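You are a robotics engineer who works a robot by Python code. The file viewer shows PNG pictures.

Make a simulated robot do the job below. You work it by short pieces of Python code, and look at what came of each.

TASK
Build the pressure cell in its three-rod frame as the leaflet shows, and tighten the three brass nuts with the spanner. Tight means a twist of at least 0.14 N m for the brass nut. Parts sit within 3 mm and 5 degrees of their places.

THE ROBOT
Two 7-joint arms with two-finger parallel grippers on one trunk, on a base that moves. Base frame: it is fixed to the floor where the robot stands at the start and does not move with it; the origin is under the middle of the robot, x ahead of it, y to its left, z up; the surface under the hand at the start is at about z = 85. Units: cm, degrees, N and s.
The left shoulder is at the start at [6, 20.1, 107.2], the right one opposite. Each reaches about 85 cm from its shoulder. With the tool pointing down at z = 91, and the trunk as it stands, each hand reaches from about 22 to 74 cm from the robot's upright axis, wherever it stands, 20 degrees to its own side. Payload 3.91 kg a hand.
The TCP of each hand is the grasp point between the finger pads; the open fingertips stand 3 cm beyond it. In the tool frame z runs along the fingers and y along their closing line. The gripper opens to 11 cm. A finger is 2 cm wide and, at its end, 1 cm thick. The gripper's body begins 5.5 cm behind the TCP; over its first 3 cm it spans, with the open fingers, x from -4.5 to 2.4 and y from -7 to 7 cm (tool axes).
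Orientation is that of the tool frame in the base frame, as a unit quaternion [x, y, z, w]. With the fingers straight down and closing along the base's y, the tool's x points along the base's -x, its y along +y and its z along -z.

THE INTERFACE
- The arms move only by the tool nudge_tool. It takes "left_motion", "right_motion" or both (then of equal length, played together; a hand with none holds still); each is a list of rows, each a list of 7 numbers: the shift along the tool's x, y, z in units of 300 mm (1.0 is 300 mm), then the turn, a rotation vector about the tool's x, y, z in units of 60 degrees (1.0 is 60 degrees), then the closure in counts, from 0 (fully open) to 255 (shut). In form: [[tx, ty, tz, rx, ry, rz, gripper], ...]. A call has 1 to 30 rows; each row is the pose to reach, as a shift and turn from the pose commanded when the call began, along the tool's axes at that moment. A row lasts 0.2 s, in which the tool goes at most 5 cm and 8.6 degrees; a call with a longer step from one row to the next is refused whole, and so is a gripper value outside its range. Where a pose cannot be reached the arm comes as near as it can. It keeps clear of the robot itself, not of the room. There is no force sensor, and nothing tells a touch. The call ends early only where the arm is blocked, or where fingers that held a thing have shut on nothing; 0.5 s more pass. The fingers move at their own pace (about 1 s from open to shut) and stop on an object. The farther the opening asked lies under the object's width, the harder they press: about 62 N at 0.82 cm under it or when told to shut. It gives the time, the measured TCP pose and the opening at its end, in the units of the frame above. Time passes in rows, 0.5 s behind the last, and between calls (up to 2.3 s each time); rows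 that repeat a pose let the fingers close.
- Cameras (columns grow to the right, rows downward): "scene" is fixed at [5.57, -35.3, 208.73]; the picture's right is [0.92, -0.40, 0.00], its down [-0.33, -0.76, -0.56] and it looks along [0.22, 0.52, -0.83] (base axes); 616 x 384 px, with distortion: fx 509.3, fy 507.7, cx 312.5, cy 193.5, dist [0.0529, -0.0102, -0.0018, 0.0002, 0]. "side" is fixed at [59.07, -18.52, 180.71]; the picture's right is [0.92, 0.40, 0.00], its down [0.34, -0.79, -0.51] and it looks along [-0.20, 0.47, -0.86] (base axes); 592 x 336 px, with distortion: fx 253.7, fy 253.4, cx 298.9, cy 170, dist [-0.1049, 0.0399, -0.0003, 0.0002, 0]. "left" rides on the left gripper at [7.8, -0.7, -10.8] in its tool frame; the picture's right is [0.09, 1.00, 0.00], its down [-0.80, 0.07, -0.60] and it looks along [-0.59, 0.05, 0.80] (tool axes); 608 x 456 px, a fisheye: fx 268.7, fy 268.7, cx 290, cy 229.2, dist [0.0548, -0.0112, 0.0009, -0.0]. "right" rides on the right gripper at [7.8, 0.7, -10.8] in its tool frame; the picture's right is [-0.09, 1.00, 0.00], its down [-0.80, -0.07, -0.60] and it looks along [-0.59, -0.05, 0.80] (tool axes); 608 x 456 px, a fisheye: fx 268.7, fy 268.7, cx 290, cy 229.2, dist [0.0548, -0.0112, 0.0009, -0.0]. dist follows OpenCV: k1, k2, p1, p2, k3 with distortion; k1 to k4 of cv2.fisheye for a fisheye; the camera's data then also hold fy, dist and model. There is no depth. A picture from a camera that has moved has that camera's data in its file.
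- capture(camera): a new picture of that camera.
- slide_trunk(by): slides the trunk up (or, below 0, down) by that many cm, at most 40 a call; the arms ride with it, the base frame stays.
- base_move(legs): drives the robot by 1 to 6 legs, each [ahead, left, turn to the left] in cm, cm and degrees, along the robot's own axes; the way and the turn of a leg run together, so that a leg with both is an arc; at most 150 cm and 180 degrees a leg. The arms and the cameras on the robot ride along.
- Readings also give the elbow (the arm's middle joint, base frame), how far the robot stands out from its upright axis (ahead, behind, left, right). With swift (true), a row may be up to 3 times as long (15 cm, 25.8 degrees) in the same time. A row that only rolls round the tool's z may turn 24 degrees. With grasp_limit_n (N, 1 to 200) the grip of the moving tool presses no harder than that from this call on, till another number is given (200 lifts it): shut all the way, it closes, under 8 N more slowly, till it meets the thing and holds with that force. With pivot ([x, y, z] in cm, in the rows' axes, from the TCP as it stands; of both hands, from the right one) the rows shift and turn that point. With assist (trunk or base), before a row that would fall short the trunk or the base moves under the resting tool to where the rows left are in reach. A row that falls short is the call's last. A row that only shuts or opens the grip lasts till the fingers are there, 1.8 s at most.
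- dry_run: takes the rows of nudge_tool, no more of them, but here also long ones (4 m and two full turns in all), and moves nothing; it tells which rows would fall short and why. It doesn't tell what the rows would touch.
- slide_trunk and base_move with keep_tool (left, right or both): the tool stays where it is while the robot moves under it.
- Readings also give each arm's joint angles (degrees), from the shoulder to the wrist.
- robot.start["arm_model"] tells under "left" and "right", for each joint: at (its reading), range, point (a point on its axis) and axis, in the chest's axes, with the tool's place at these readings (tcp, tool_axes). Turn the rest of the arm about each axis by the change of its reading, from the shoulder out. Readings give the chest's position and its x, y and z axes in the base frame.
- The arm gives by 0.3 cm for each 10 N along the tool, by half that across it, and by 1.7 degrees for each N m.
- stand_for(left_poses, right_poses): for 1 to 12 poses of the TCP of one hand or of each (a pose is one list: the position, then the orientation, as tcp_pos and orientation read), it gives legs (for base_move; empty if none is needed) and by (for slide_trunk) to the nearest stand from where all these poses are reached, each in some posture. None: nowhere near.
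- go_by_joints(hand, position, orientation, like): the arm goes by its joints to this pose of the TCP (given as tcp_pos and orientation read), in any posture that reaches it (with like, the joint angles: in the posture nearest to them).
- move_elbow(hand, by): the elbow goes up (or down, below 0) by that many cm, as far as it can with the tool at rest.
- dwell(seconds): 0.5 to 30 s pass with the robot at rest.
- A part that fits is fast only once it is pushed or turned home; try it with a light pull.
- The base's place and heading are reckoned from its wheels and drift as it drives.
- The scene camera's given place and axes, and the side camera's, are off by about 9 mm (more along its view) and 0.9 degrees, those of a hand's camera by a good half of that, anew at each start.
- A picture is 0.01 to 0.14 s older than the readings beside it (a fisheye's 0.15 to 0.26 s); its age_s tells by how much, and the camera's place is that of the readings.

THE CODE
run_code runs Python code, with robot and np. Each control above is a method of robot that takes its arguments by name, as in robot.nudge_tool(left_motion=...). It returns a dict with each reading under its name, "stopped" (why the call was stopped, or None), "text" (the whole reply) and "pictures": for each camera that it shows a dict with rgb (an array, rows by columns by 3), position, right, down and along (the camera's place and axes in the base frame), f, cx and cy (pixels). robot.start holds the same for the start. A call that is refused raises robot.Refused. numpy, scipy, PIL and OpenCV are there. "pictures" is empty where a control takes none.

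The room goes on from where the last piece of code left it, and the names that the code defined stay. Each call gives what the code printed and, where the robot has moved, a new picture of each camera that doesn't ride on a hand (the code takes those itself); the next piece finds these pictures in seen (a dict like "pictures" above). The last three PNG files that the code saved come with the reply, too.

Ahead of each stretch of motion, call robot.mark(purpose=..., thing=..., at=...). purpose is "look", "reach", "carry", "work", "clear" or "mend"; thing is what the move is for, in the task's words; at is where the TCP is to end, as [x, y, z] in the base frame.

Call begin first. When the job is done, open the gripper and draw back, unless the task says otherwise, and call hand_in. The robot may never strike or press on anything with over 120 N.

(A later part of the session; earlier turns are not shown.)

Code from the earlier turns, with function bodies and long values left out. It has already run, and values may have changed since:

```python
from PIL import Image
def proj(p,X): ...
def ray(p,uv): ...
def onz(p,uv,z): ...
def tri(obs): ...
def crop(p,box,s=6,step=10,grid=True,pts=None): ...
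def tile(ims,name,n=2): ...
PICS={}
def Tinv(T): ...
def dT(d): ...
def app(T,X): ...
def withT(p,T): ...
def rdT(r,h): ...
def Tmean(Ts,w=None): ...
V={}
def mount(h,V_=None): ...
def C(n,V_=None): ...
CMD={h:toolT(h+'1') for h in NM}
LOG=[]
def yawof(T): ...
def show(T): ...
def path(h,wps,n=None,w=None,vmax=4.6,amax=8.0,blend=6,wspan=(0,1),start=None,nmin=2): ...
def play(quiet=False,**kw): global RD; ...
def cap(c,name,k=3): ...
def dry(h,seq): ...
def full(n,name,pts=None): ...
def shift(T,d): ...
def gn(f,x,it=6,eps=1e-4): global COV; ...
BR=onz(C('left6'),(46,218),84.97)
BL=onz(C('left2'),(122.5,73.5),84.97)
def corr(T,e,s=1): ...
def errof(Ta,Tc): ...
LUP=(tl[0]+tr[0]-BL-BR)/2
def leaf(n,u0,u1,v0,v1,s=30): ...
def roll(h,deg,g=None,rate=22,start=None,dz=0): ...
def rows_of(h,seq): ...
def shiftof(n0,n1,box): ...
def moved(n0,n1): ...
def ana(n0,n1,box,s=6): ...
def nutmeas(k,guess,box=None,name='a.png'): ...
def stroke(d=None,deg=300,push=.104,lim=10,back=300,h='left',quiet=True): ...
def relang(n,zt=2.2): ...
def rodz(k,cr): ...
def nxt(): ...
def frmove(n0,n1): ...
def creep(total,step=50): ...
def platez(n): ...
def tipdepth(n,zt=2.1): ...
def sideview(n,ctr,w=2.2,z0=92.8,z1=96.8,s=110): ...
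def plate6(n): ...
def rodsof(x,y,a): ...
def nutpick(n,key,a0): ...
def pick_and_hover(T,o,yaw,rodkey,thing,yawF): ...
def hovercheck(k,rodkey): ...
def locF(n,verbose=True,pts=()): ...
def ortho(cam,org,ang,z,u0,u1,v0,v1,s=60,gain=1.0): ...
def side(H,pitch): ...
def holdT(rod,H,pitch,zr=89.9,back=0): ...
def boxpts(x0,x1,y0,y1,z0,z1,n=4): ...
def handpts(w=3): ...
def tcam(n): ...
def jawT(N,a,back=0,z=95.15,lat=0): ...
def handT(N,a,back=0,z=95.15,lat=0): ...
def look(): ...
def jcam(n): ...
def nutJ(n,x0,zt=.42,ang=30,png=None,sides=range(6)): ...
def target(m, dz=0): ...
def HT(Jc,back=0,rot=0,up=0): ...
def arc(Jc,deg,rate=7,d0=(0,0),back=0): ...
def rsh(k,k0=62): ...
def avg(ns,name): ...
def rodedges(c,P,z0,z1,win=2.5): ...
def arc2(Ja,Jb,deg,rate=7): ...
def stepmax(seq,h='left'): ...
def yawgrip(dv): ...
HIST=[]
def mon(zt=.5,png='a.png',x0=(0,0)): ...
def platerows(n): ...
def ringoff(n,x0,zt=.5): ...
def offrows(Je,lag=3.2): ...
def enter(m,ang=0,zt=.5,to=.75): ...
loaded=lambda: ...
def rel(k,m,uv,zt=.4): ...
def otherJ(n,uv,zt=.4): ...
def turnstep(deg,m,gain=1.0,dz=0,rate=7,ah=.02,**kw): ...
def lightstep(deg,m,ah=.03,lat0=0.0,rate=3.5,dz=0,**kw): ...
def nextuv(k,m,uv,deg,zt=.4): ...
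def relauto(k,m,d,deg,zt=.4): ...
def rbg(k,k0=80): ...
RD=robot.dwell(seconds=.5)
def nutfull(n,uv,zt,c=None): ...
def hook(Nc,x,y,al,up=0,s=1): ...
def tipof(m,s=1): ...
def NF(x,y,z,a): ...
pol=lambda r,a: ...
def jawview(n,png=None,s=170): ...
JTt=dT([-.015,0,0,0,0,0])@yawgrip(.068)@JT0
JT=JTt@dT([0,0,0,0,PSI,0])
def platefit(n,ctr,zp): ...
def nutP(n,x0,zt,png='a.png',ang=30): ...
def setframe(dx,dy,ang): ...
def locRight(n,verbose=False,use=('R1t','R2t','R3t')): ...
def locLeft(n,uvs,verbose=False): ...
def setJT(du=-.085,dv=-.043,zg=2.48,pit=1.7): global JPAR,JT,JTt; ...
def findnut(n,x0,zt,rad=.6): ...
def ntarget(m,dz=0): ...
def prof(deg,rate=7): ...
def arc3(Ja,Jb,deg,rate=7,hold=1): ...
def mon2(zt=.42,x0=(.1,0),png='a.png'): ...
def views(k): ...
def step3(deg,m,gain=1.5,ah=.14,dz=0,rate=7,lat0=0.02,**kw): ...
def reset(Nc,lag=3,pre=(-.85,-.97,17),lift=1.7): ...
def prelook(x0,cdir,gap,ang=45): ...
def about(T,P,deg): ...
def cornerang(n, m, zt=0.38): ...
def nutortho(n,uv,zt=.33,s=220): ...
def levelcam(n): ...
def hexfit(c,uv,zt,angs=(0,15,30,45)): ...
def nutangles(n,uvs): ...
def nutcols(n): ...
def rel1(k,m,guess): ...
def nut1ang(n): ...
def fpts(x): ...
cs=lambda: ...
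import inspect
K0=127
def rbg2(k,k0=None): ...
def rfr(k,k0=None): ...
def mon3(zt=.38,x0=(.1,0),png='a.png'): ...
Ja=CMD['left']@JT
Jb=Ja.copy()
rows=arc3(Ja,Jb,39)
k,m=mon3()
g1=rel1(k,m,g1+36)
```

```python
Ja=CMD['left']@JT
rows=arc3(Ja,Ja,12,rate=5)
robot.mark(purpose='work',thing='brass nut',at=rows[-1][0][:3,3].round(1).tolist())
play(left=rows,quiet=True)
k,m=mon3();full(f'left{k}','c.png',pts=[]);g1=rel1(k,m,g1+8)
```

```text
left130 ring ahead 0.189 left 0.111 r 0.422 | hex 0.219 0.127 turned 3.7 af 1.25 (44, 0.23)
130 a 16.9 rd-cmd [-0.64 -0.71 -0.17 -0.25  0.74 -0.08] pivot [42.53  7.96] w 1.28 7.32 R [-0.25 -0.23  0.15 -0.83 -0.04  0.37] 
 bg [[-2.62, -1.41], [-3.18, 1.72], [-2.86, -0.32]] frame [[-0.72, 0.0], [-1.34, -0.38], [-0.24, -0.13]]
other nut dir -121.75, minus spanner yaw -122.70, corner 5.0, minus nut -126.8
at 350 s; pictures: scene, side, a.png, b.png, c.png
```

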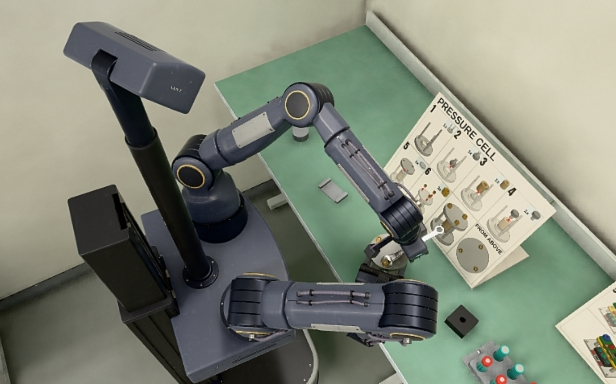

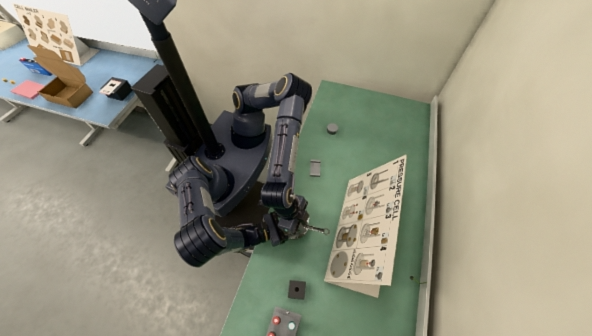

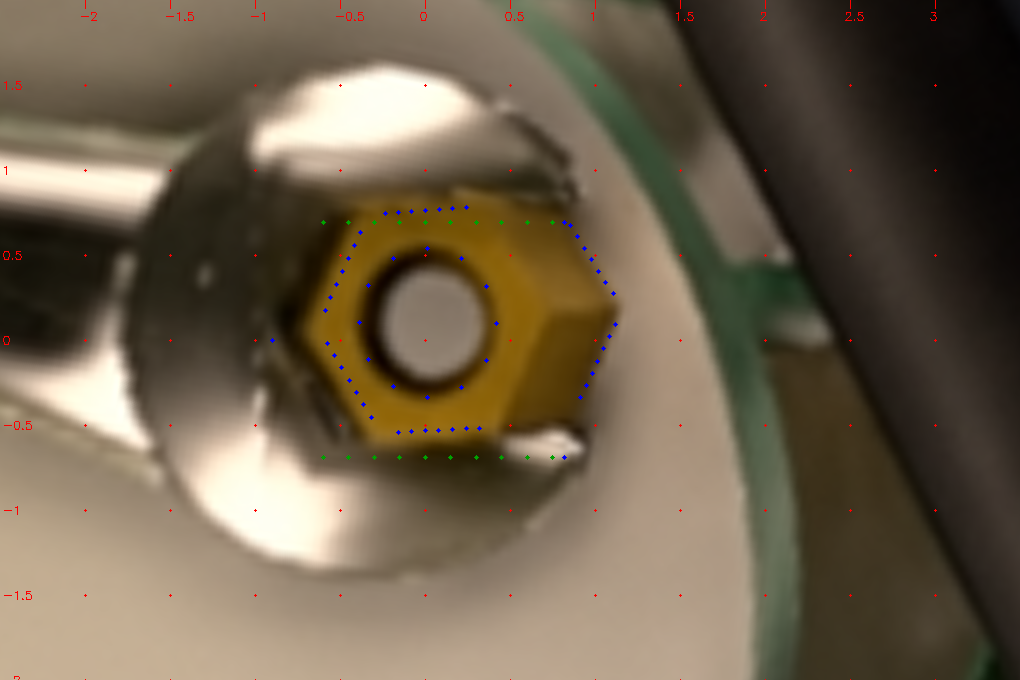

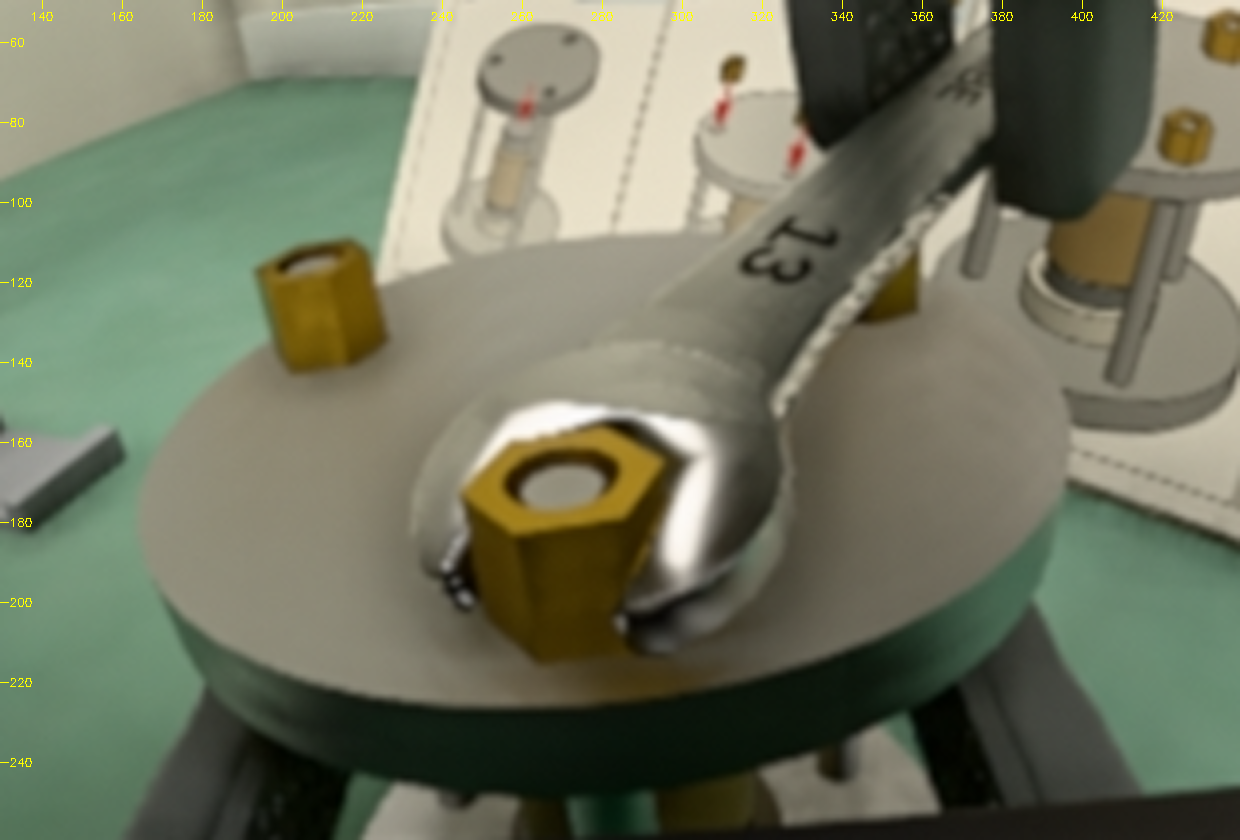

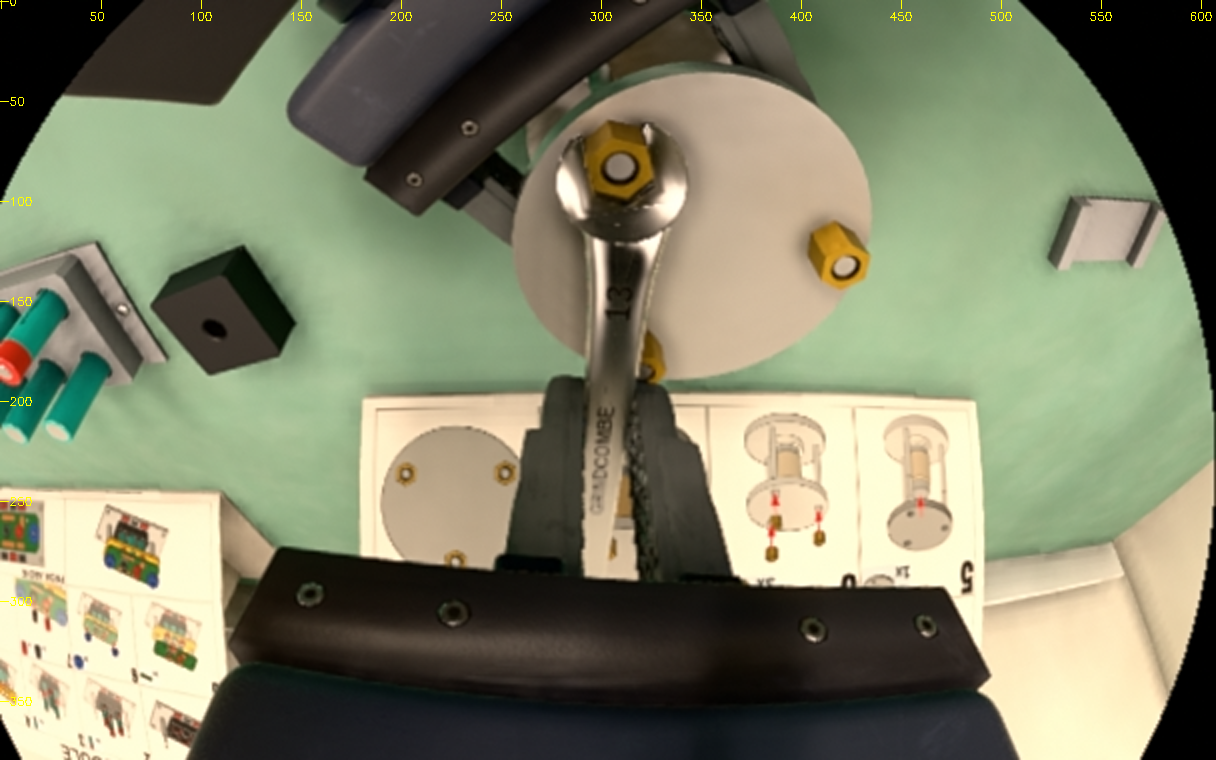

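```python
for h in HIST: print(h[0],np.round(h[1],3))
print(LOG[-1][1].keys())
for c_,r_ in LOG[-62:]:
    print(round(r_.get('time_s',r_.get('t',0)),1),show(c_['left']@JT)[:4],errof(rdT(r_,'left'),c_['left']).round(2),r_['left_width'],errof(rdT(r_,'right'),c_['right']).round(2))
```

```text
317 7.092]
97 [0.056 0.22  5.015]
98 [0.007 0.258 6.007]
99 [-0.022  0.169  4.176]
100 [-0.03   0.217  5.51 ]
101 [-0.037  0.232  6.751]
102 [-0.044  0.222  4.423]
103 [-0.088  0.035  3.358]
104 [-0.088  0.033  3.782]
105 [-0.111  0.047  1.807]
112 [0.049 0.059 3.367]
113 [0.057 0.123 2.584]
114 [ 0.069  0.078 -0.871]
117 [-0.463 -0.366 29.625]
118 [ 0.232  0.062 -1.245]
122 [1.68e-01 2.00e-03 3.40e+00]
123 [0.174 0.041 4.154]
124 [ 0.045 -0.067 -0.834]
dict_keys(['stopped', 'text', 'time_s', 'left_tcp_pos', 'left_orientation', 'left_width', 'left_joint angles', 'left_elbow', 'right_tcp_pos', 'right_orientation', 'right_width', 'right_joint angles', 'right_elbow', "left joints allow a turn about the tool's z of", 'trunk travel left (down, up)', 'robot x, y, heading', 'stands out', 'chest position', 'chest axes'])
256.1 [47.08, 13.07, 95.21, 107.59] [-0.38 -0.49 -0.04 -0.4   0.53  0.07] 1.32 [-0.32 -0.42  0.1  -0.22  0.08  0.24]
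257.1 [47.16, 12.54, 95.21, 107.59] [-0.42 -0.59 -0.03 -0.24  0.69  0.23] 1.32 [-0.32 -0.42  0.1  -0.22  0.08  0.24]
259.6 [47.46, 11.7, 95.21, 62.55] [-0.38 -0.7  -0.08 -0.29  0.56  0.2 ] 1.32 [-0.32 -0.42  0.1  -0.11  0.03  0.13]
260.7 [47.52, 11.81, 95.24, 47.52] [-0.5  -0.79 -0.26 -0.27  0.23  0.09] 1.32 [-0.32 -0.42  0.1  -0.11  0.03  0.13]
261.9 [47.6, 11.8, 95.27, 32.48] [-0.56 -0.68 -0.1  -0.15  0.58  0.05] 1.32 [-0.32 -0.42  0.1  -0.11  0.03  0.13]
263.0 [47.61, 11.77, 95.3, 17.44] [-0.47 -0.61  0.01 -0.1   0.68  0.15] 1.32 [-0.32 -0.42  0.1  -0.11  0.03  0.13]
264.1 [47.55, 11.69, 95.33, 2.4] [-0.5  -0.8  -0.16 -0.37  0.7   0.35] 1.32 [-0.33 -0.42  0.1  -0.23 -0.07  0.16]
265.3 [47.57, 11.63, 95.36, -12.64] [-0.63 -0.79 -0.1  -0.52  0.67  0.09] 1.32 [-0.33 -0.42  0.1  -0.22  0.08  0.24]
266.2 [47.71, 11.59, 95.36, -22.96] [-0.66 -0.6  -0.05 -0.3   0.34  0.19] 1.32 [-0.33 -0.42  0.1  -0.22  0.08  0.24]
267.0 [47.77, 11.55, 95.36, -33.28] [-0.54 -0.66  0.01 -0.13  0.5   0.25] 1.32 [-0.33 -0.42  0.1  -0.22  0.08  0.24]
267.8 [47.75, 11.5, 95.36, -43.6] [-0.65 -0.69 -0.07 -0.39  0.51  0.25] 1.32 [-0.33 -0.42  0.1  -0.22  0.08  0.24]
268.6 [47.64, 11.53, 95.36, -53.91] [-0.59 -0.71 -0.29 -0.39  0.35 -0.2 ] 1.32 [-0.33 -0.42  0.1  -0.22  0.08  0.24]
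269.4 [47.59, 11.51, 95.36, -64.22] [-0.54 -0.66 -0.23 -0.22 -0.01 -0.22] 1.32 [-0.33 -0.42  0.1  -0.22  0.08  0.24]
270.2 [47.52, 11.49, 95.36, -74.52] [-0.58 -0.57 -0.24 -0.39  0.53  0.23] 1.32 [-0.33 -0.42  0.1  -0.22  0.08  0.24]
276.5 [46.88, 13.11, 95.21, 108.0] [-0.54 -0.58 -0.29 -0.32  0.37  0.07] 1.32 [-0.33 -0.42  0.1  -0.22  0.08  0.24]
277.1 [47.11, 12.88, 95.21, 109.3] [-0.52 -0.53 -0.11 -0.33  0.36  0.55] 1.32 [-0.33 -0.42  0.1  -0.22  0.08  0.24]
278.2 [47.38, 12.37, 95.21, 110.0] [-0.63 -0.23 -0.18 -0.38  0.2   0.38] 1.32 [-0.32 -0.42  0.1  -0.41  0.01  0.19]
279.4 [47.61, 12.54, 95.21, 95.2] [-0.48 -0.45 -0.25 -0.43  0.07  0.43] 1.32 [-0.32 -0.42  0.1  -0.41  0.01  0.19]
280.5 [47.44, 13.09, 95.26, 93.35] [-0.44 -0.68 -0.11 -0.21  0.38  0.24] 1.32 [-0.32 -0.42  0.1  -0.47  0.05  0.12]
282.2 [47.86, 12.34, 95.26, 76.24] [-0.43 -0.75 -0.09 -0.37  0.61  0.11] 1.32 [-0.32 -0.43  0.1  -0.33  0.05  0.13]
283.6 [47.66, 11.63, 95.26, 59.21] [-0.62 -0.72 -0.14 -0.3   0.24  0.06] 1.32 [-0.32 -0.42  0.1  -0.41  0.01  0.19]
284.7 [47.72, 11.66, 95.28, 44.18] [-0.64 -0.68 -0.04 -0.25  0.12  0.07] 1.32 [-0.32 -0.42  0.1  -0.15 -0.03  0.09]
285.8 [47.8, 11.67, 95.3, 29.14] [-0.64 -0.67 -0.13 -0.28  0.11  0.11] 1.32 [-0.32 -0.42  0.1  -0.29 -0.03  0.08]
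287.1 [47.83, 11.63, 95.32, 14.1] [-0.49 -0.62 -0.17 -0.09  0.33  0.04] 1.32 [-0.32 -0.42  0.1  -0.29 -0.03  0.08]
288.3 [47.83, 11.57, 95.34, -0.94] [-0.64 -0.79  0.02 -0.4   0.48  0.38] 1.32 [-0.32 -0.42  0.1  -0.29 -0.03  0.08]
289.0 [47.9, 11.53, 95.34, -12.97] [-0.73 -0.88 -0.03 -0.34  0.51  0.37] 1.32 [-0.33 -0.42  0.1  -0.29 -0.03  0.08]
289.8 [47.97, 11.49, 95.34, -25.0] [-0.71 -0.77 -0.19 -0.23  0.35  0.55] 1.33 [-0.34 -0.41  0.1  -0.26  0.01  0.2 ]
290.5 [47.96, 11.48, 95.34, -29.0] [-0.62 -0.72 -0.07  0.07  0.56  0.11] 1.33 [-0.34 -0.41  0.1  -0.26  0.01  0.2 ]
291.5 [47.96, 11.48, 95.34, -33.01] [-0.53 -0.68 -0.05 -0.4   0.55  0.1 ] 1.46 [-0.34 -0.41  0.1  -0.41  0.01  0.19]
292.2 [47.8, 11.29, 95.34, -39.02] [-0.31 -0.58 -0.14 -0.3   0.6  -0.06] 1.45 [-0.37 -0.43  0.1  -0.23 -0.07  0.16]
293.5 [47.79, 11.29, 95.34, -41.02] [-0.54 -0.74  0.02 -0.6   0.7  -0.12] 1.4 [-0.37 -0.43  0.1  -0.23 -0.07  0.16]
294.3 [47.73, 11.24, 95.34, -47.03] [-0.49 -0.56 -0.1  -0.46  0.53 -0.17] 1.39 [-0.29 -0.44 -0.01 -0.23 -0.07  0.16]
295.1 [47.67, 11.17, 95.34, -53.04] [-0.36 -0.66 -0.17 -0.6   0.58 -0.08] 1.39 [-0.32 -0.44 -0.01 -0.23 -0.07  0.16]
295.8 [47.64, 11.11, 95.34, -59.04] [-0.37 -0.63 -0.08 -0.67  0.68  0.26] 1.39 [-0.38 -0.35 -0.11 -0.11  0.03  0.13]
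296.6 [47.59, 11.05, 95.34, -65.04] [-0.39 -0.72 -0.1  -0.29  0.52  0.24] 1.41 [-0.42 -0.37 -0.11  0.07 -0.05  0.1 ]
297.3 [47.53, 10.99, 95.34, -71.04] [-0.21 -0.58 -0.16 -0.13  0.69  0.24] 1.44 [-0.39 -0.48 -0.03  0.07 -0.05  0.1 ]
298.2 [47.74, 10.96, 95.34, -66.24] [-0.65 -0.66 -0.18 -0.47  0.38  0.06] 1.36 [-0.39 -0.48 -0.03  0.07 -0.05  0.1 ]
303.2 [43.06, 16.15, 95.47, 56.62] [-0.44 -0.58 -0.19 -0.37  0.32  0.17] 1.31 [-0.35 -0.49 -0.03  0.07 -0.05  0.1 ]
304.3 [42.88, 15.37, 95.19, 60.83] [-0.6  -0.55 -0.11 -0.87  0.38  0.69] 1.32 [-0.35 -0.49 -0.03  0.13 -0.09  0.18]
305.2 [43.2, 15.88, 95.69, 57.83] [-0.56 -0.66 -0.07 -0.34  0.34  0.13] 1.31 [-0.35 -0.49 -0.03  0.13 -0.09  0.18]
306.3 [42.97, 15.64, 95.43, 60.28] [-0.54 -0.77 -0.09 -0.64  0.21  0.17] 1.3 [-0.34 -0.49 -0.03  0.13 -0.09  0.18]
307.1 [42.87, 15.32, 95.31, 61.87] [-0.6  -0.59 -0.24 -0.47  0.65  0.21] 1.3 [-0.34 -0.49 -0.03  0.13 -0.09  0.18]
308.7 [42.26, 14.86, 95.32, 75.87] [-0.52 -0.51 -0.17 -0.71  0.28 -0.05] 1.3 [-0.34 -0.49 -0.03  0.13 -0.09  0.18]
310.7 [42.04, 14.17, 95.32, 51.37] [-0.51 -0.59 -0.23  0.01  0.31  0.25] 1.3 [-0.33 -0.54 -0.01  0.07 -0.05  0.1 ]
312.8 [42.09, 14.15, 95.32, 1.37] [-0.52 -0.63 -0.13  0.02  0.67 -0.12] 1.3 [-0.34 -0.52 -0.01 -0.23 -0.07  0.16]
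315.6 [42.15, 14.08, 95.32, -70.63] [-0.68 -0.69 -0.16  0.13  0.62 -0.67] 1.31 [-0.51 -0.35  0.05  0.24 -0.13  0.07]
321.4 [41.78, 16.14, 95.45, 95.16] [-0.62 -0.69 -0.19 -0.66  0.29  0.36] 1.3 [-0.49 -0.36  0.05  0.21 -0.05  0.11]
323.6 [41.7, 15.16, 95.45, 115.85] [-0.57 -0.69 -0.24 -0.61  0.49  0.31] 1.3 [-0.48 -0.37  0.05  0.21 -0.05  0.11]
326.1 [42.09, 14.56, 95.45, 65.35] [ 0.07 -0.39 -0.1   2.68  2.09  0.33] 1.39 [-0.45 -0.29 -0.02 -0.29  0.12  0.16]
328.6 [41.61, 14.65, 95.45, 92.57] [-0.32 -0.5  -0.14  0.09  0.98 -0.31] 1.27 [-0.22 -0.24 -0.14  0.03  0.03  0.14]
331.9 [43.35, 9.69, 95.44, 58.9] [-0.54 -0.71 -0.25 -0.07  0.36  0.29] 1.27 [-0.22 -0.24 -0.14 -0.05 -0.01  0.21]
332.8 [43.11, 9.13, 95.35, 59.11] [-0.58 -0.67 -0.23 -0.29  0.43  0.25] 1.27 [-0.22 -0.24 -0.13 -0.05 -0.01  0.21]
334.3 [42.91, 8.32, 95.35, 47.41] [-0.59 -0.69 -0.22 -0.33  0.53  0.46] 1.27 [-0.22 -0.24 -0.14 -0.05 -0.01  0.21]
335.9 [42.54, 7.93, 95.35, 29.91] [-0.35 -0.55 -0.22  0.39  0.62  0.08] 1.27 [-0.21 -0.15 -0.   -0.41  0.01  0.19]
337.6 [42.54, 7.93, 95.35, 23.91] [-0.39 -0.63 -0.17  0.54  0.87  0.04] 1.28 [-0.31 -0.37  0.01 -0.16  0.03  0.31]
339.2 [42.52, 7.98, 95.35, 46.41] [-0.55 -0.75 -0.04 -1.02  0.73 -0.32] 1.27 [-0.28 -0.37  0.01 -0.05 -0.01  0.21]
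341.6 [42.52, 7.98, 95.35, 43.91] [-0.6  -0.91 -0.17 -0.16  0.96  0.09] 1.27 [-0.26 -0.34 -0.02 -0.06 -0.16  0.49]
343.4 [42.52, 7.98, 95.35, 43.91] [-0.6  -0.89 -0.17 -0.16  0.96  0.09] 1.27 [ 0.01 -0.31  0.15 -0.02  0.09  0.4 ]
344.6 [42.52, 7.98, 95.35, 43.91] [-0.6  -0.89 -0.17 -0.16  0.96  0.09] 1.27 [-0.3  -0.26  0.15  0.08 -0.02  0.45]
346.1 [42.57, 8.08, 95.35, 67.91] [-0.54 -0.7  -0.19 -0.66  0.64  0.07] 1.27 [-0.3  -0.24  0.15  0.15 -0.14  0.32]
348.4 [42.68, 8.12, 95.35, 28.91] [-0.59 -0.69 -0.25 -0.27  0.76 -0.01] 1.28 [-0.25 -0.23  0.15 -0.36 -0.12  0.29]
349.9 [42.68, 8.12, 95.35, 16.91] [-0.64 -0.71 -0.17 -0.25  0.74 -0.08] 1.28 [-0.25 -0.23  0.15 -0.83 -0.04  0.37]
at 350 s; pictures: none, as the robot has not moved
```

```python
print([n for n in V if 'L' in n.upper()][:30])
cR=withT(PICS['right127'],rdT(LOG[-4][1],'right')@mount('right'))
ft=np.ravel(onz(cR,np.array([[542,229.]]),85));ft2=np.ravel(onz(cR,np.array([[400,171.]]),85));print(ft,ft2)
for uv in ((103,135),(135,170),(197,69),(40,145)): print(uv,np.ravel(onz(cR,np.array([uv],float),85)).round(1))
full('right130','b.png',pts=[])
```

```text
['m_left', 'p_left0', 'p_left1', 'cell', 'LPtop', 'blkA', 'blkC', 'p_left2', 'p_left3', 'p_left4', 'PL', 'p_left6', 'p_left9', 'p_left15', 'p_left18', 'p_left19', 'TPL']
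[62.62107365 -4.41944486 85.        ] [60.78919564 10.81458727 85.        ]
(103, 135) [42.  62.6 85. ]
(135, 170) [42.1 37.  85. ]
(197, 69) [84.4 98.9 85. ]
(40, 145) [25.8 91.1 85. ]
at 350 s; pictures: b.png
```

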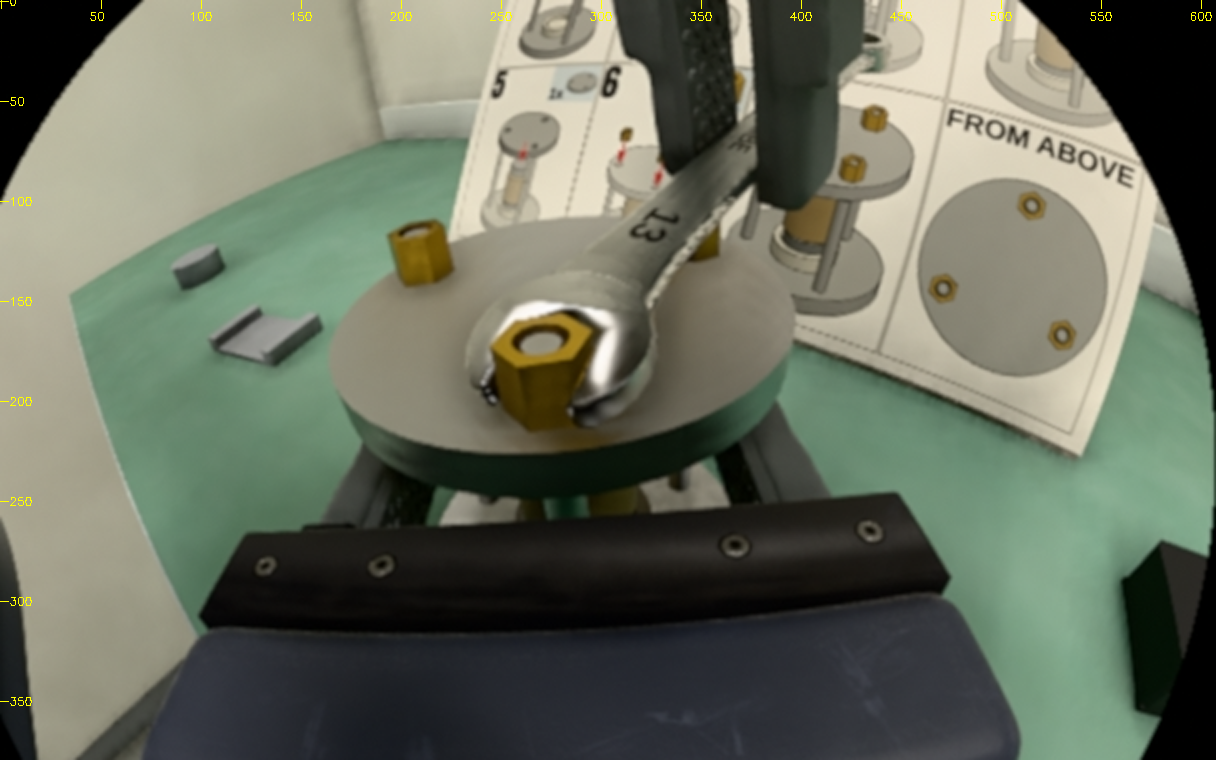

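```python
TR0=rdT(LOG[-4][1],'right')
d=ft2-ft;d/=np.linalg.norm(d);nb=np.array([d[1],-d[0],0]);up=np.cos(np.radians(25))*np.array([0,0,1])+np.sin(np.radians(25))*nb;nL=np.cross(d,up)
def onleaf(uv):
    r=ray(cR,np.array([uv],float))[0];return cR['position']+r*((ft-cR['position'])@nL)/(r@nL)
LM=[((103,131),16,86),((135,166),20,85.3),((197,60),16,86),((42,145),14,85),((540,222),16,85),((580,280),14,88),((578,352),12,85)]
LM=[(uv,s,np.ravel(onz(cR,np.array([uv],float),z))) for uv,s,z in LM]+[(uv,s,onleaf(uv)) for uv,s in(((518,104),12),((474,145),12),((533,169),12),((495,66),16),((545,85),16),((252,42),10),((266,66),14),((278,16),12),((535,40),16),((425,145),12))]
def rmove(k,k0=127,LM=LM):
    X=[];D=[]
    for (u,v),s,P in LM:
        try:
            sh,cc=shiftof(f'right{k0}',f'right{k}',(u-s,max(v-s,0),u+s,v+s))
            if cc>.97:X.append(P);D.append(sh)
        except Exception: pass
    X=np.array(X);D=np.array(D);u0=proj(cR,X)
    f=lambda y:(proj(withT(cR,corr(TR0,y)@mount('right')),X)-u0-D).ravel()
    y=np.zeros(6)
    for sc in(1,.2,.1):
        W=1/np.sqrt(1+(f(y)/sc)**2) if sc<1 else 1;y=gn(lambda v:f(v)*W,y)
    print(k,'TCP shift',y[:3].round(3),'yaw,tilts',y[3:].round(2),len(X),np.median(np.abs(f(y))).round(3));return y
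for kk in(126,128,129,130): rmove(kk)
```

```text
126 TCP shift [-0.017 -0.008 -0.039] yaw,tilts [-0.07  0.11 -0.09] 17 0.057
128 TCP shift [0.003 0.022 0.013] yaw,tilts [ 0.17 -0.05 -0.06] 13 0.031
129 TCP shift [0.071 0.036 0.   ] yaw,tilts [-0.58 -0.05 -0.05] 14 0.058
130 TCP shift [0.048 0.03  0.006] yaw,tilts [-0.84 -0.07 -0.07] 12 0.072
at 350 s; pictures: none, as the robot has not moved
```

```python
ims=[crop(PICS[f'left{kk}'],(170,0,470,220),2,50) for kk in(114,115,116,117,118,119)]
Image.fromarray(np.vstack([np.hstack(ims[:2]),np.hstack(ims[2:4]),np.hstack(ims[4:])])).save('a.png')
ims=[crop(PICS[f'right{kk}'],(180,30,380,170),3,50) for kk in(114,115,116,117,118,119)]
Image.fromarray(np.vstack([np.hstack(ims[:2]),np.hstack(ims[2:4]),np.hstack(ims[4:])])).save('b.png')
```

```text
at 350 s; pictures: a.png, b.png
```

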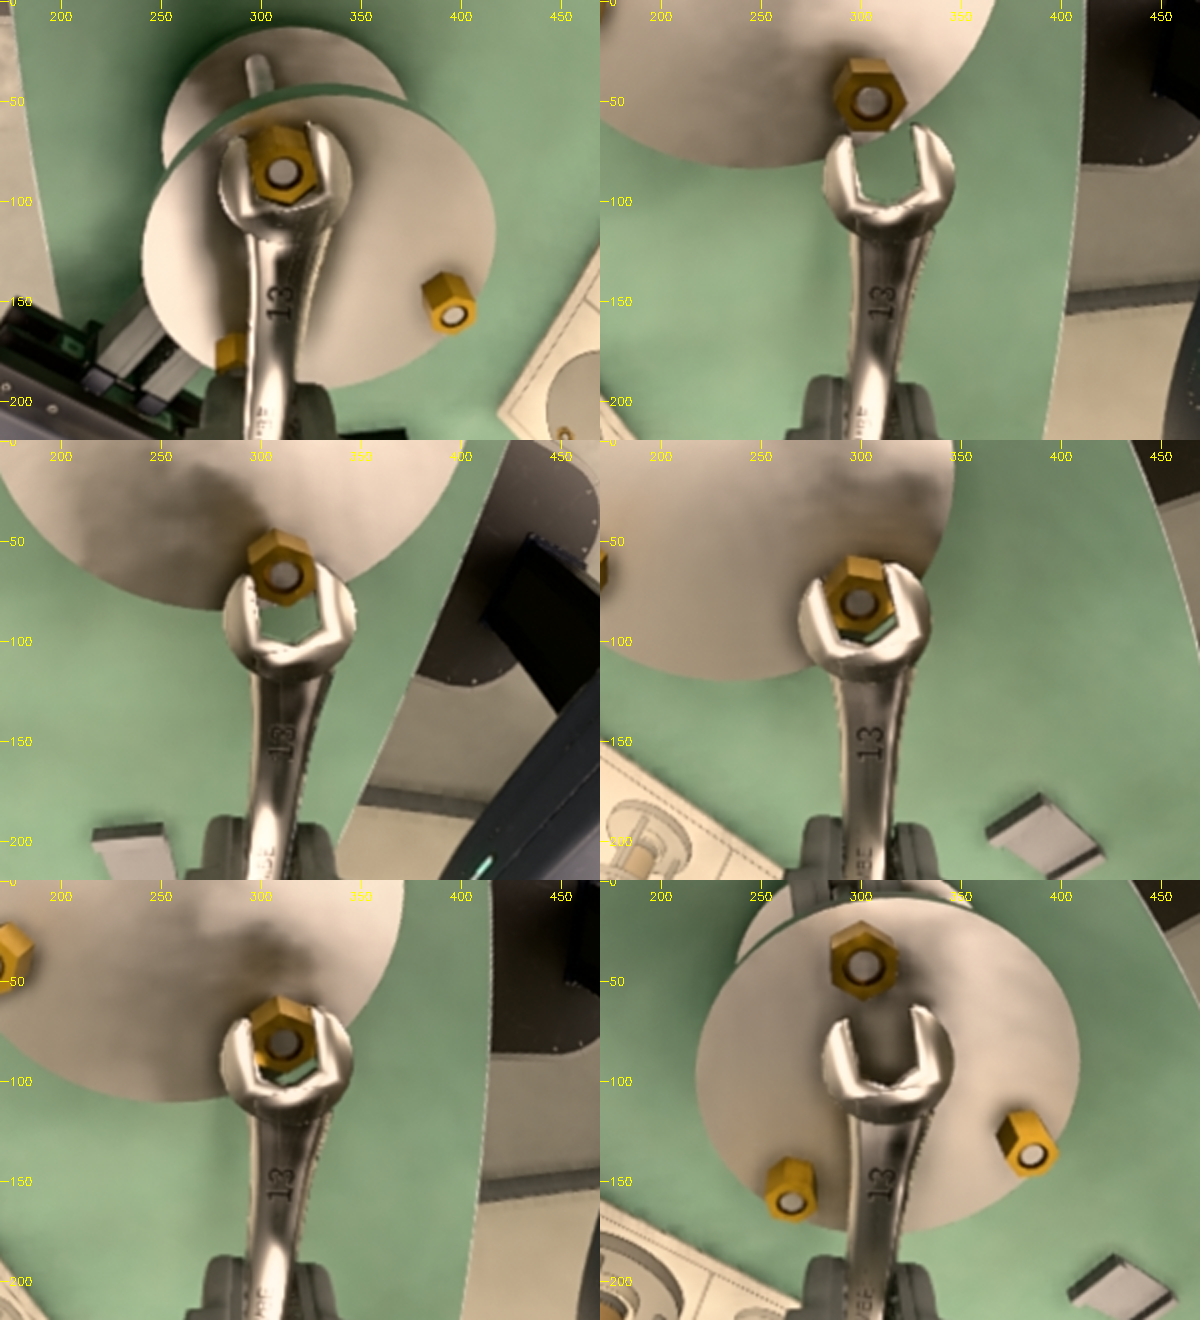

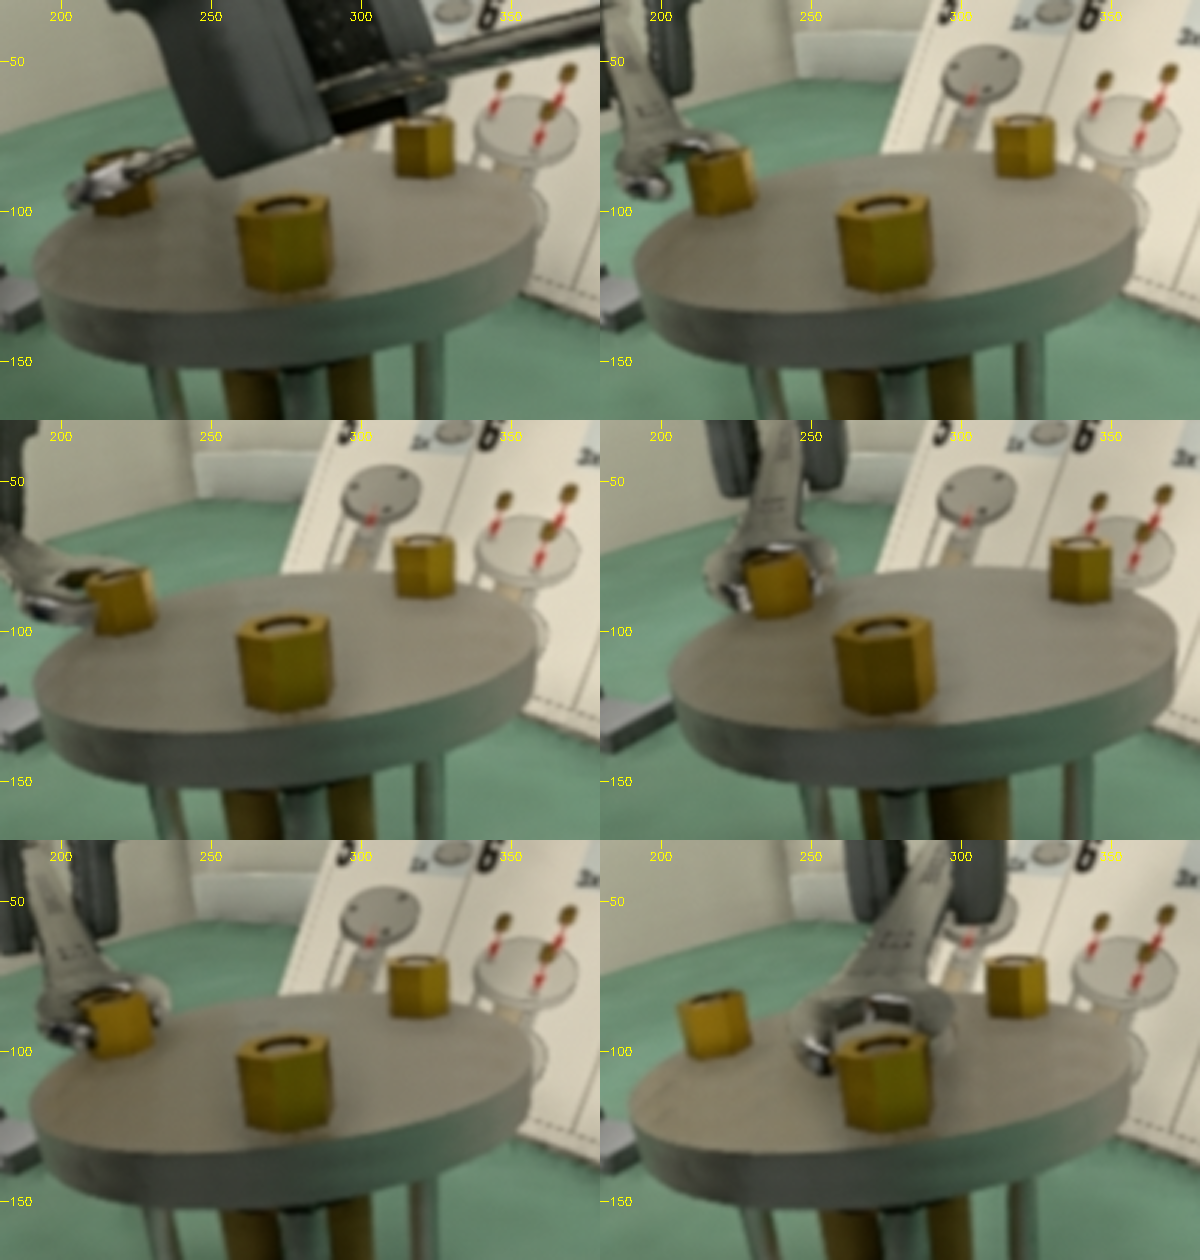

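```python
cap('side','sideX');cap('scene','sceneX')
tile([crop(PICS['sideX'],(280,140,420,310),4,20),crop(PICS['sceneX'],(360,80,570,300),3,20)],'a.png')
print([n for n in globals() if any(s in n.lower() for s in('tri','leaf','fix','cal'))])
print({n:np.round(V[n],2) for n in V if not n.startswith('p_')})
```

```text
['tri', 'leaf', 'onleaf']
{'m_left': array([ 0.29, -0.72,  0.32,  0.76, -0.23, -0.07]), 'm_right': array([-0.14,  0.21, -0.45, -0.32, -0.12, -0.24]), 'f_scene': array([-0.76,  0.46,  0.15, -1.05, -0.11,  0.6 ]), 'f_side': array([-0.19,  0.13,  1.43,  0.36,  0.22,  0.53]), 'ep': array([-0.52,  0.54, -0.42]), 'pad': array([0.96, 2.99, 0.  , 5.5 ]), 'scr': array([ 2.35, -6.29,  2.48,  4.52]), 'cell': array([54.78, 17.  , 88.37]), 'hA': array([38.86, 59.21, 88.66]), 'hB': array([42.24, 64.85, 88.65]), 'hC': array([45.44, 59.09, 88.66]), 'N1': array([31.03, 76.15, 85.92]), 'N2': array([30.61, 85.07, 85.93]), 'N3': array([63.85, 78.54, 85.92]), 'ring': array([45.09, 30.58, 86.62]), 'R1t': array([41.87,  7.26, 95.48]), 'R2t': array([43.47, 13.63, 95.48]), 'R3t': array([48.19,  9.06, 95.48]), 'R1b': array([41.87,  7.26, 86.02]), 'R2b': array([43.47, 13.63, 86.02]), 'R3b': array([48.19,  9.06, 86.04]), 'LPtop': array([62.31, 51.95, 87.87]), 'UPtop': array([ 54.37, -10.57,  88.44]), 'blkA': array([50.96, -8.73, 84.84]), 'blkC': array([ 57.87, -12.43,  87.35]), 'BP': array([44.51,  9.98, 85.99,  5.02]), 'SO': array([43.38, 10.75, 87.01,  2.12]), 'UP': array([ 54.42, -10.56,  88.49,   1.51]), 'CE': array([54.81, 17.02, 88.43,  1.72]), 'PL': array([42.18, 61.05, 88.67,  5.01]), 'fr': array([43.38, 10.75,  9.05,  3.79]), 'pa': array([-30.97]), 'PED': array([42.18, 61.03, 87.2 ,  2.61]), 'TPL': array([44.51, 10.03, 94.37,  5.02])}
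at 350 s; pictures: a.png
```

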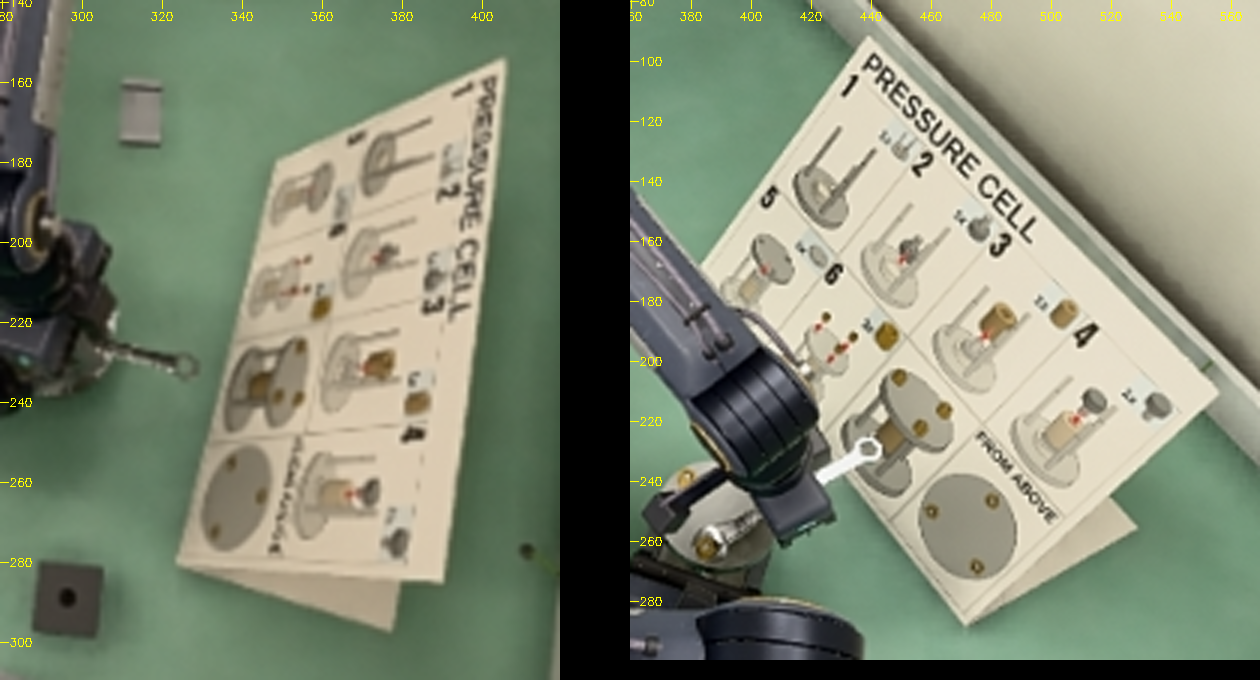

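```python
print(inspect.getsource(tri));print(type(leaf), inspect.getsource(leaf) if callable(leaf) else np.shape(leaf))
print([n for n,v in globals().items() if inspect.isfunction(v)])
```

```text
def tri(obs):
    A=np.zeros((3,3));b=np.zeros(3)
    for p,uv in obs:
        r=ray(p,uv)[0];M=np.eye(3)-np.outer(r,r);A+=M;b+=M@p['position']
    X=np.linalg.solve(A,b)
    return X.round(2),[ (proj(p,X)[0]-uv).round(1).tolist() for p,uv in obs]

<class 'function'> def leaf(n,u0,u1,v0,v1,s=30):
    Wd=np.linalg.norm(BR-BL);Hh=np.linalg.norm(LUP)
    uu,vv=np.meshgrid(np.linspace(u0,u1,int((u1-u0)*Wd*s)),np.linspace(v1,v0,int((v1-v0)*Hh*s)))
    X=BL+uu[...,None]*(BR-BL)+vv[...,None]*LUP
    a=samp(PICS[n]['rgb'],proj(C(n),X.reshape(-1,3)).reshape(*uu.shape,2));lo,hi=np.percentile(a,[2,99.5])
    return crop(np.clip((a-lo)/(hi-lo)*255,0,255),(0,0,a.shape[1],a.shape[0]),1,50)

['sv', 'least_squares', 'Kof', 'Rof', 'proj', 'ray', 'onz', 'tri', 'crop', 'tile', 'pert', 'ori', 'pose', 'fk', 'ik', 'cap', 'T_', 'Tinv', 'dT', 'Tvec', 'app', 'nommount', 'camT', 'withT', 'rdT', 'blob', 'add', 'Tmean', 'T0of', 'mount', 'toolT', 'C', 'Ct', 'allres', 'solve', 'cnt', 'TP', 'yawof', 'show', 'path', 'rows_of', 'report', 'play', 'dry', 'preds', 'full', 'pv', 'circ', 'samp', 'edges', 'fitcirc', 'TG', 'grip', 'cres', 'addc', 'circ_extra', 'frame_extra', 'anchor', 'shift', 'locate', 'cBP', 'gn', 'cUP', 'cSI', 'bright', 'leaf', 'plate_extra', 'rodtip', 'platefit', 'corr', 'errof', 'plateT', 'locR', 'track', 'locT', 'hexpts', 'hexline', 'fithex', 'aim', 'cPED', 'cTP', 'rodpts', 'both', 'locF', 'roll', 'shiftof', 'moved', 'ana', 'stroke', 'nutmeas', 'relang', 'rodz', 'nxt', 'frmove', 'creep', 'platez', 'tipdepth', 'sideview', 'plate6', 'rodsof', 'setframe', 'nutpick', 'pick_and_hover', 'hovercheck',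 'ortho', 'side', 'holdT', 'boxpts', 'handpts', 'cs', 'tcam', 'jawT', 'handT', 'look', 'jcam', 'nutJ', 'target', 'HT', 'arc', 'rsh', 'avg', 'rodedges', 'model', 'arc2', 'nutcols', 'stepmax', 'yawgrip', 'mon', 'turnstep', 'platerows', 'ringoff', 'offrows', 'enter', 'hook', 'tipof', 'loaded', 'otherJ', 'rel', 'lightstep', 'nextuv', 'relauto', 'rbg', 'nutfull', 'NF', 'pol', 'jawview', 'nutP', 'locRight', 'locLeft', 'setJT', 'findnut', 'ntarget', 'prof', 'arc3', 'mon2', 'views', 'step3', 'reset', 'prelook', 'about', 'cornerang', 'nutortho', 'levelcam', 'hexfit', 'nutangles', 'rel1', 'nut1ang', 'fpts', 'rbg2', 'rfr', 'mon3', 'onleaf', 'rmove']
at 350 s; pictures: none, as the robot has not moved
```

```python
print(BL,BR,LUP)
E,_=tri([(C('sideX'),(329.5,231.5)),(C('sceneX'),(443,227))]);print(E,_)
ET=app(Tinv(rdT(RD,'left')),E);print('ring end in tool',ET)
nLf=np.cross(BR-BL,LUP);nLf/=np.linalg.norm(nLf)*-np.sign(nLf[0])
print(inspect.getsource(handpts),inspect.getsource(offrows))
fa,F=nutangles(f'left128',{'1':(314,85),'2':(347,183),'3':(235,171)});print(F)
```

```text
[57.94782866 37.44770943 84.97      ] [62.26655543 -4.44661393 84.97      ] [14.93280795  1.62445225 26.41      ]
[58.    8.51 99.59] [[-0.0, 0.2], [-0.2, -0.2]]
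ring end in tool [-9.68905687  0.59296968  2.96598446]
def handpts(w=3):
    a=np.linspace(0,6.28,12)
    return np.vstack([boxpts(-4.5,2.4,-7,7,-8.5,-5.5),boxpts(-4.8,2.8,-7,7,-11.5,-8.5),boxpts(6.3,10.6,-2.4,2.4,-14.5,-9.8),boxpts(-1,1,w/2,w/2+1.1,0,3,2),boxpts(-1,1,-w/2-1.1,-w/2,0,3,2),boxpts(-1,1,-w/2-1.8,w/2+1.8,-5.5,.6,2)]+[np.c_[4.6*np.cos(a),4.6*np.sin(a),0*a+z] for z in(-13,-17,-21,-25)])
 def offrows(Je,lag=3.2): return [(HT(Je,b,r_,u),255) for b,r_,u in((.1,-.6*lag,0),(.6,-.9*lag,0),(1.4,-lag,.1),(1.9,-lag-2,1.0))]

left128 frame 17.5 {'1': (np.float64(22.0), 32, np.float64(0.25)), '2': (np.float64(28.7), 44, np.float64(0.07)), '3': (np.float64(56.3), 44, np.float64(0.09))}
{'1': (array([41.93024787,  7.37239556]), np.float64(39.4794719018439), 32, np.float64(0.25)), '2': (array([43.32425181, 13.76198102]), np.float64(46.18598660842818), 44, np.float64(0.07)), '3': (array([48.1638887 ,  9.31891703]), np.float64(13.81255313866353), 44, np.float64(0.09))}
at 350 s; pictures: none, as the robot has not moved
```

```python
Je=CMD['left']@JT
Nc=NF(48.78,9.92,95.42,43.6)
off=[(HT(Je,b,r_,u),255) for b,r_,u in((.05,-4,0),(.55,-6,0),(1.4,-6.3,.15),(2.2,-9,1.0))]
P=hook(Nc,-.85,-.95,15,0,1)
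wp=[HT(shift(Je,[2,.3,0]),1.6,-14,1.9),hook(Nc,-1.2,-.95,8,1.8,1),hook(Nc,-1.55,-.95,13,.5,1),hook(Nc,-1.1,-.95,15,.05,1)]
rows=off+path('left',wp,start=off[-1][0],amax=7,vmax=2.5,blend=1.0)+[(P,255)]*2
def spn(T):
    J=T@JTt;pts=[]
    for a in np.radians(np.arange(45,316,30)):
        pts.append(app(J,np.array([-.3+1.45*np.cos(a),1.45*np.sin(a),.3])))
    pts+=[app(J,np.array([.9,s*.7,.3])) for s in(1,-1)]+[app(J,np.array([x,s*.68,.3])) for s in(1,-1) for x in(-.4,0,.4)]+[app(J,np.array([-.8,0,.3]))]
    a=app(J,np.array([-1.6,-.3,.25]));b=app(T,ET+[0,0,.25]);pts+=[a+(b-a)*t+T[:3,1]*s for t in np.linspace(0,1,20) for s in(-.7,0,.7)]
    pts+=[app(T,np.array([x,y,3.])) for x in(-1,0,1) for y in(-1.7,-1,1,1.7)]
    return np.array(pts)-[.58,.66,.2]
NUT={1:np.array([41.95,7.33]),2:np.array([43.35,13.72]),3:np.array([48.2,9.26])}
prev=CMD['left']
for T,_ in rows:
    o=[]
    for t in(.5,1):
        X=spn(Tmean([prev,T],[1-t+1e-9,t]));o.append([round(float(np.min(np.maximum(np.linalg.norm(X[:,:2]-NUT[i],axis=1)-.75,X[:,2]-95.58))),2) for i in NUT])
    print(show(T@JT)[:4],o,'leaf %.1f'%((X-BL)@nLf).min(),'zmin %.2f'%X[:,2].min());prev=T
dry('left',rows);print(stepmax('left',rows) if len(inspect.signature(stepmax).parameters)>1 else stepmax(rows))
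```

```text
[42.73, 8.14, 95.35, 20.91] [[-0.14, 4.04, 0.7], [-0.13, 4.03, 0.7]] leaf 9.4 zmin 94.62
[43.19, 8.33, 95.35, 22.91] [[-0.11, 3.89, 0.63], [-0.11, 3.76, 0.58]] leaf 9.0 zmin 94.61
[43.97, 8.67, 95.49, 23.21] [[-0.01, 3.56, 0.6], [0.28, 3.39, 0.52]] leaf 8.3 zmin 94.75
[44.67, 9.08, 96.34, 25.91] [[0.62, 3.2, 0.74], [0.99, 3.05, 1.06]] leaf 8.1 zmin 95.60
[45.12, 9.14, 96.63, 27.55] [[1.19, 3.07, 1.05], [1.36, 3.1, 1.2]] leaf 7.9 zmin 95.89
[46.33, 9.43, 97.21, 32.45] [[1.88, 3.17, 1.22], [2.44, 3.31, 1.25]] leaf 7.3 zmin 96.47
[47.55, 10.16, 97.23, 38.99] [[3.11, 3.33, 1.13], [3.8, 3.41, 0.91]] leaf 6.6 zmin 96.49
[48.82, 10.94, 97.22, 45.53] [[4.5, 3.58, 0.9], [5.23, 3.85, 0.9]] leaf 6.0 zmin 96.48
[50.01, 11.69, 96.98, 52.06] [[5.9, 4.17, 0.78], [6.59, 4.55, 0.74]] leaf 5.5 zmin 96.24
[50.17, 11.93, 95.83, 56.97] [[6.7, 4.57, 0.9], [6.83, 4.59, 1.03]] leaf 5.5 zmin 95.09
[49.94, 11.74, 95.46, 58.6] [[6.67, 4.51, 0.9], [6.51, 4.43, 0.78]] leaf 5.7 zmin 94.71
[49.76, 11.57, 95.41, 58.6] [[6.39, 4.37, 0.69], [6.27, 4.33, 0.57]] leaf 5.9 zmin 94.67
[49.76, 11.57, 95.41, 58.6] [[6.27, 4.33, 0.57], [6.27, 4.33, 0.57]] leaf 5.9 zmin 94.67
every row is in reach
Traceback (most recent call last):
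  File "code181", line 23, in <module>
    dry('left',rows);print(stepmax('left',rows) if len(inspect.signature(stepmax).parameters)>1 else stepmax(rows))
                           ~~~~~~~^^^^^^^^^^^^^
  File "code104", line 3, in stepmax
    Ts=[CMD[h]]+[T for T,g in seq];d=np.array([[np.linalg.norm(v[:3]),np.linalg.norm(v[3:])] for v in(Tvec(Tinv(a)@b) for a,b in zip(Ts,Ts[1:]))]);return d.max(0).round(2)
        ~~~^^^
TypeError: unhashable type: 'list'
at 350 s; pictures: scene, side
```

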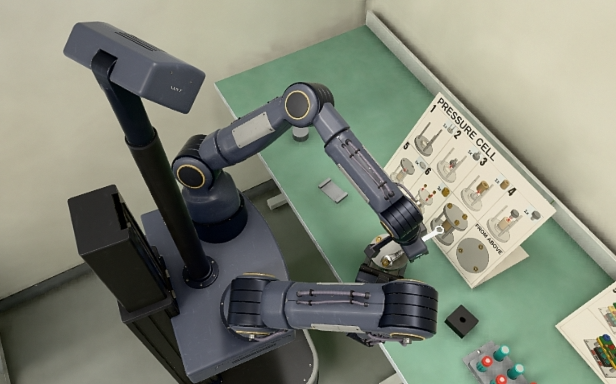

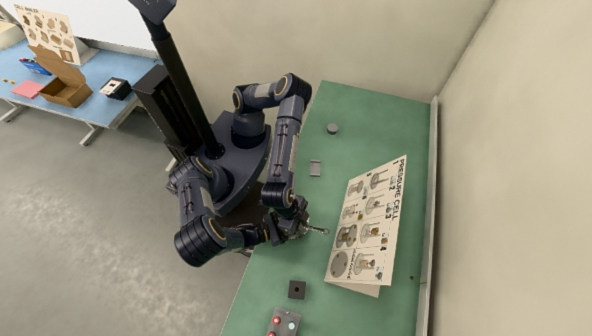

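```python
print(stepmax(rows))
robot.mark(purpose='reach',thing='brass nut',at=rows[-1][0][:3,3].round(1).tolist())
play(left=rows,quiet=True)
x0=app(Tinv(CMD['left']@JT),Nc[:3,3]);x0=(x0[0],-x0[1]);print(x0)
k,m,zt=prelook(x0,167,0)
y=rmove(k);print(errof(rdT(RD,'left'),CMD['left']).round(2),show(target(m)))
full(f'left{k}','c.png',pts=[]);Image.fromarray(crop(PICS[f'right{k}'],(130,50,440,260),4,20)).save('b.png')
```

```text
[1.67 6.54]
(np.float64(1.9169150451931074), np.float64(0.027633346637465195))
131 (array([ 3.378, -3.517, -0.825,  5.02 ]), 55, np.float64(0.09))
left131 ring ahead 2.228 left 0.078 r 0.419 | hex 2.231 0.077 turned -16.1 af 1.28 (44, 0.04)
[ -1.489  -0.187 -16.081] [[223.0, 86.5, 0.0], [274.5, 111.0, 0.0], [337.21, 72.96, 2.99]] [[6.96, 18.74], [-19.14, 12.52]]
131 TCP shift [0.092 0.029 0.005] yaw,tilts [-0.2  -0.05 -0.05] 14 0.021
[-0.44 -0.64 -0.28 -0.3   0.4   0.18] [48.66, 9.63, 95.42, 42.52, -0.45, -0.15]
at 353 s; pictures: scene, side, a.png, c.png, b.png
```

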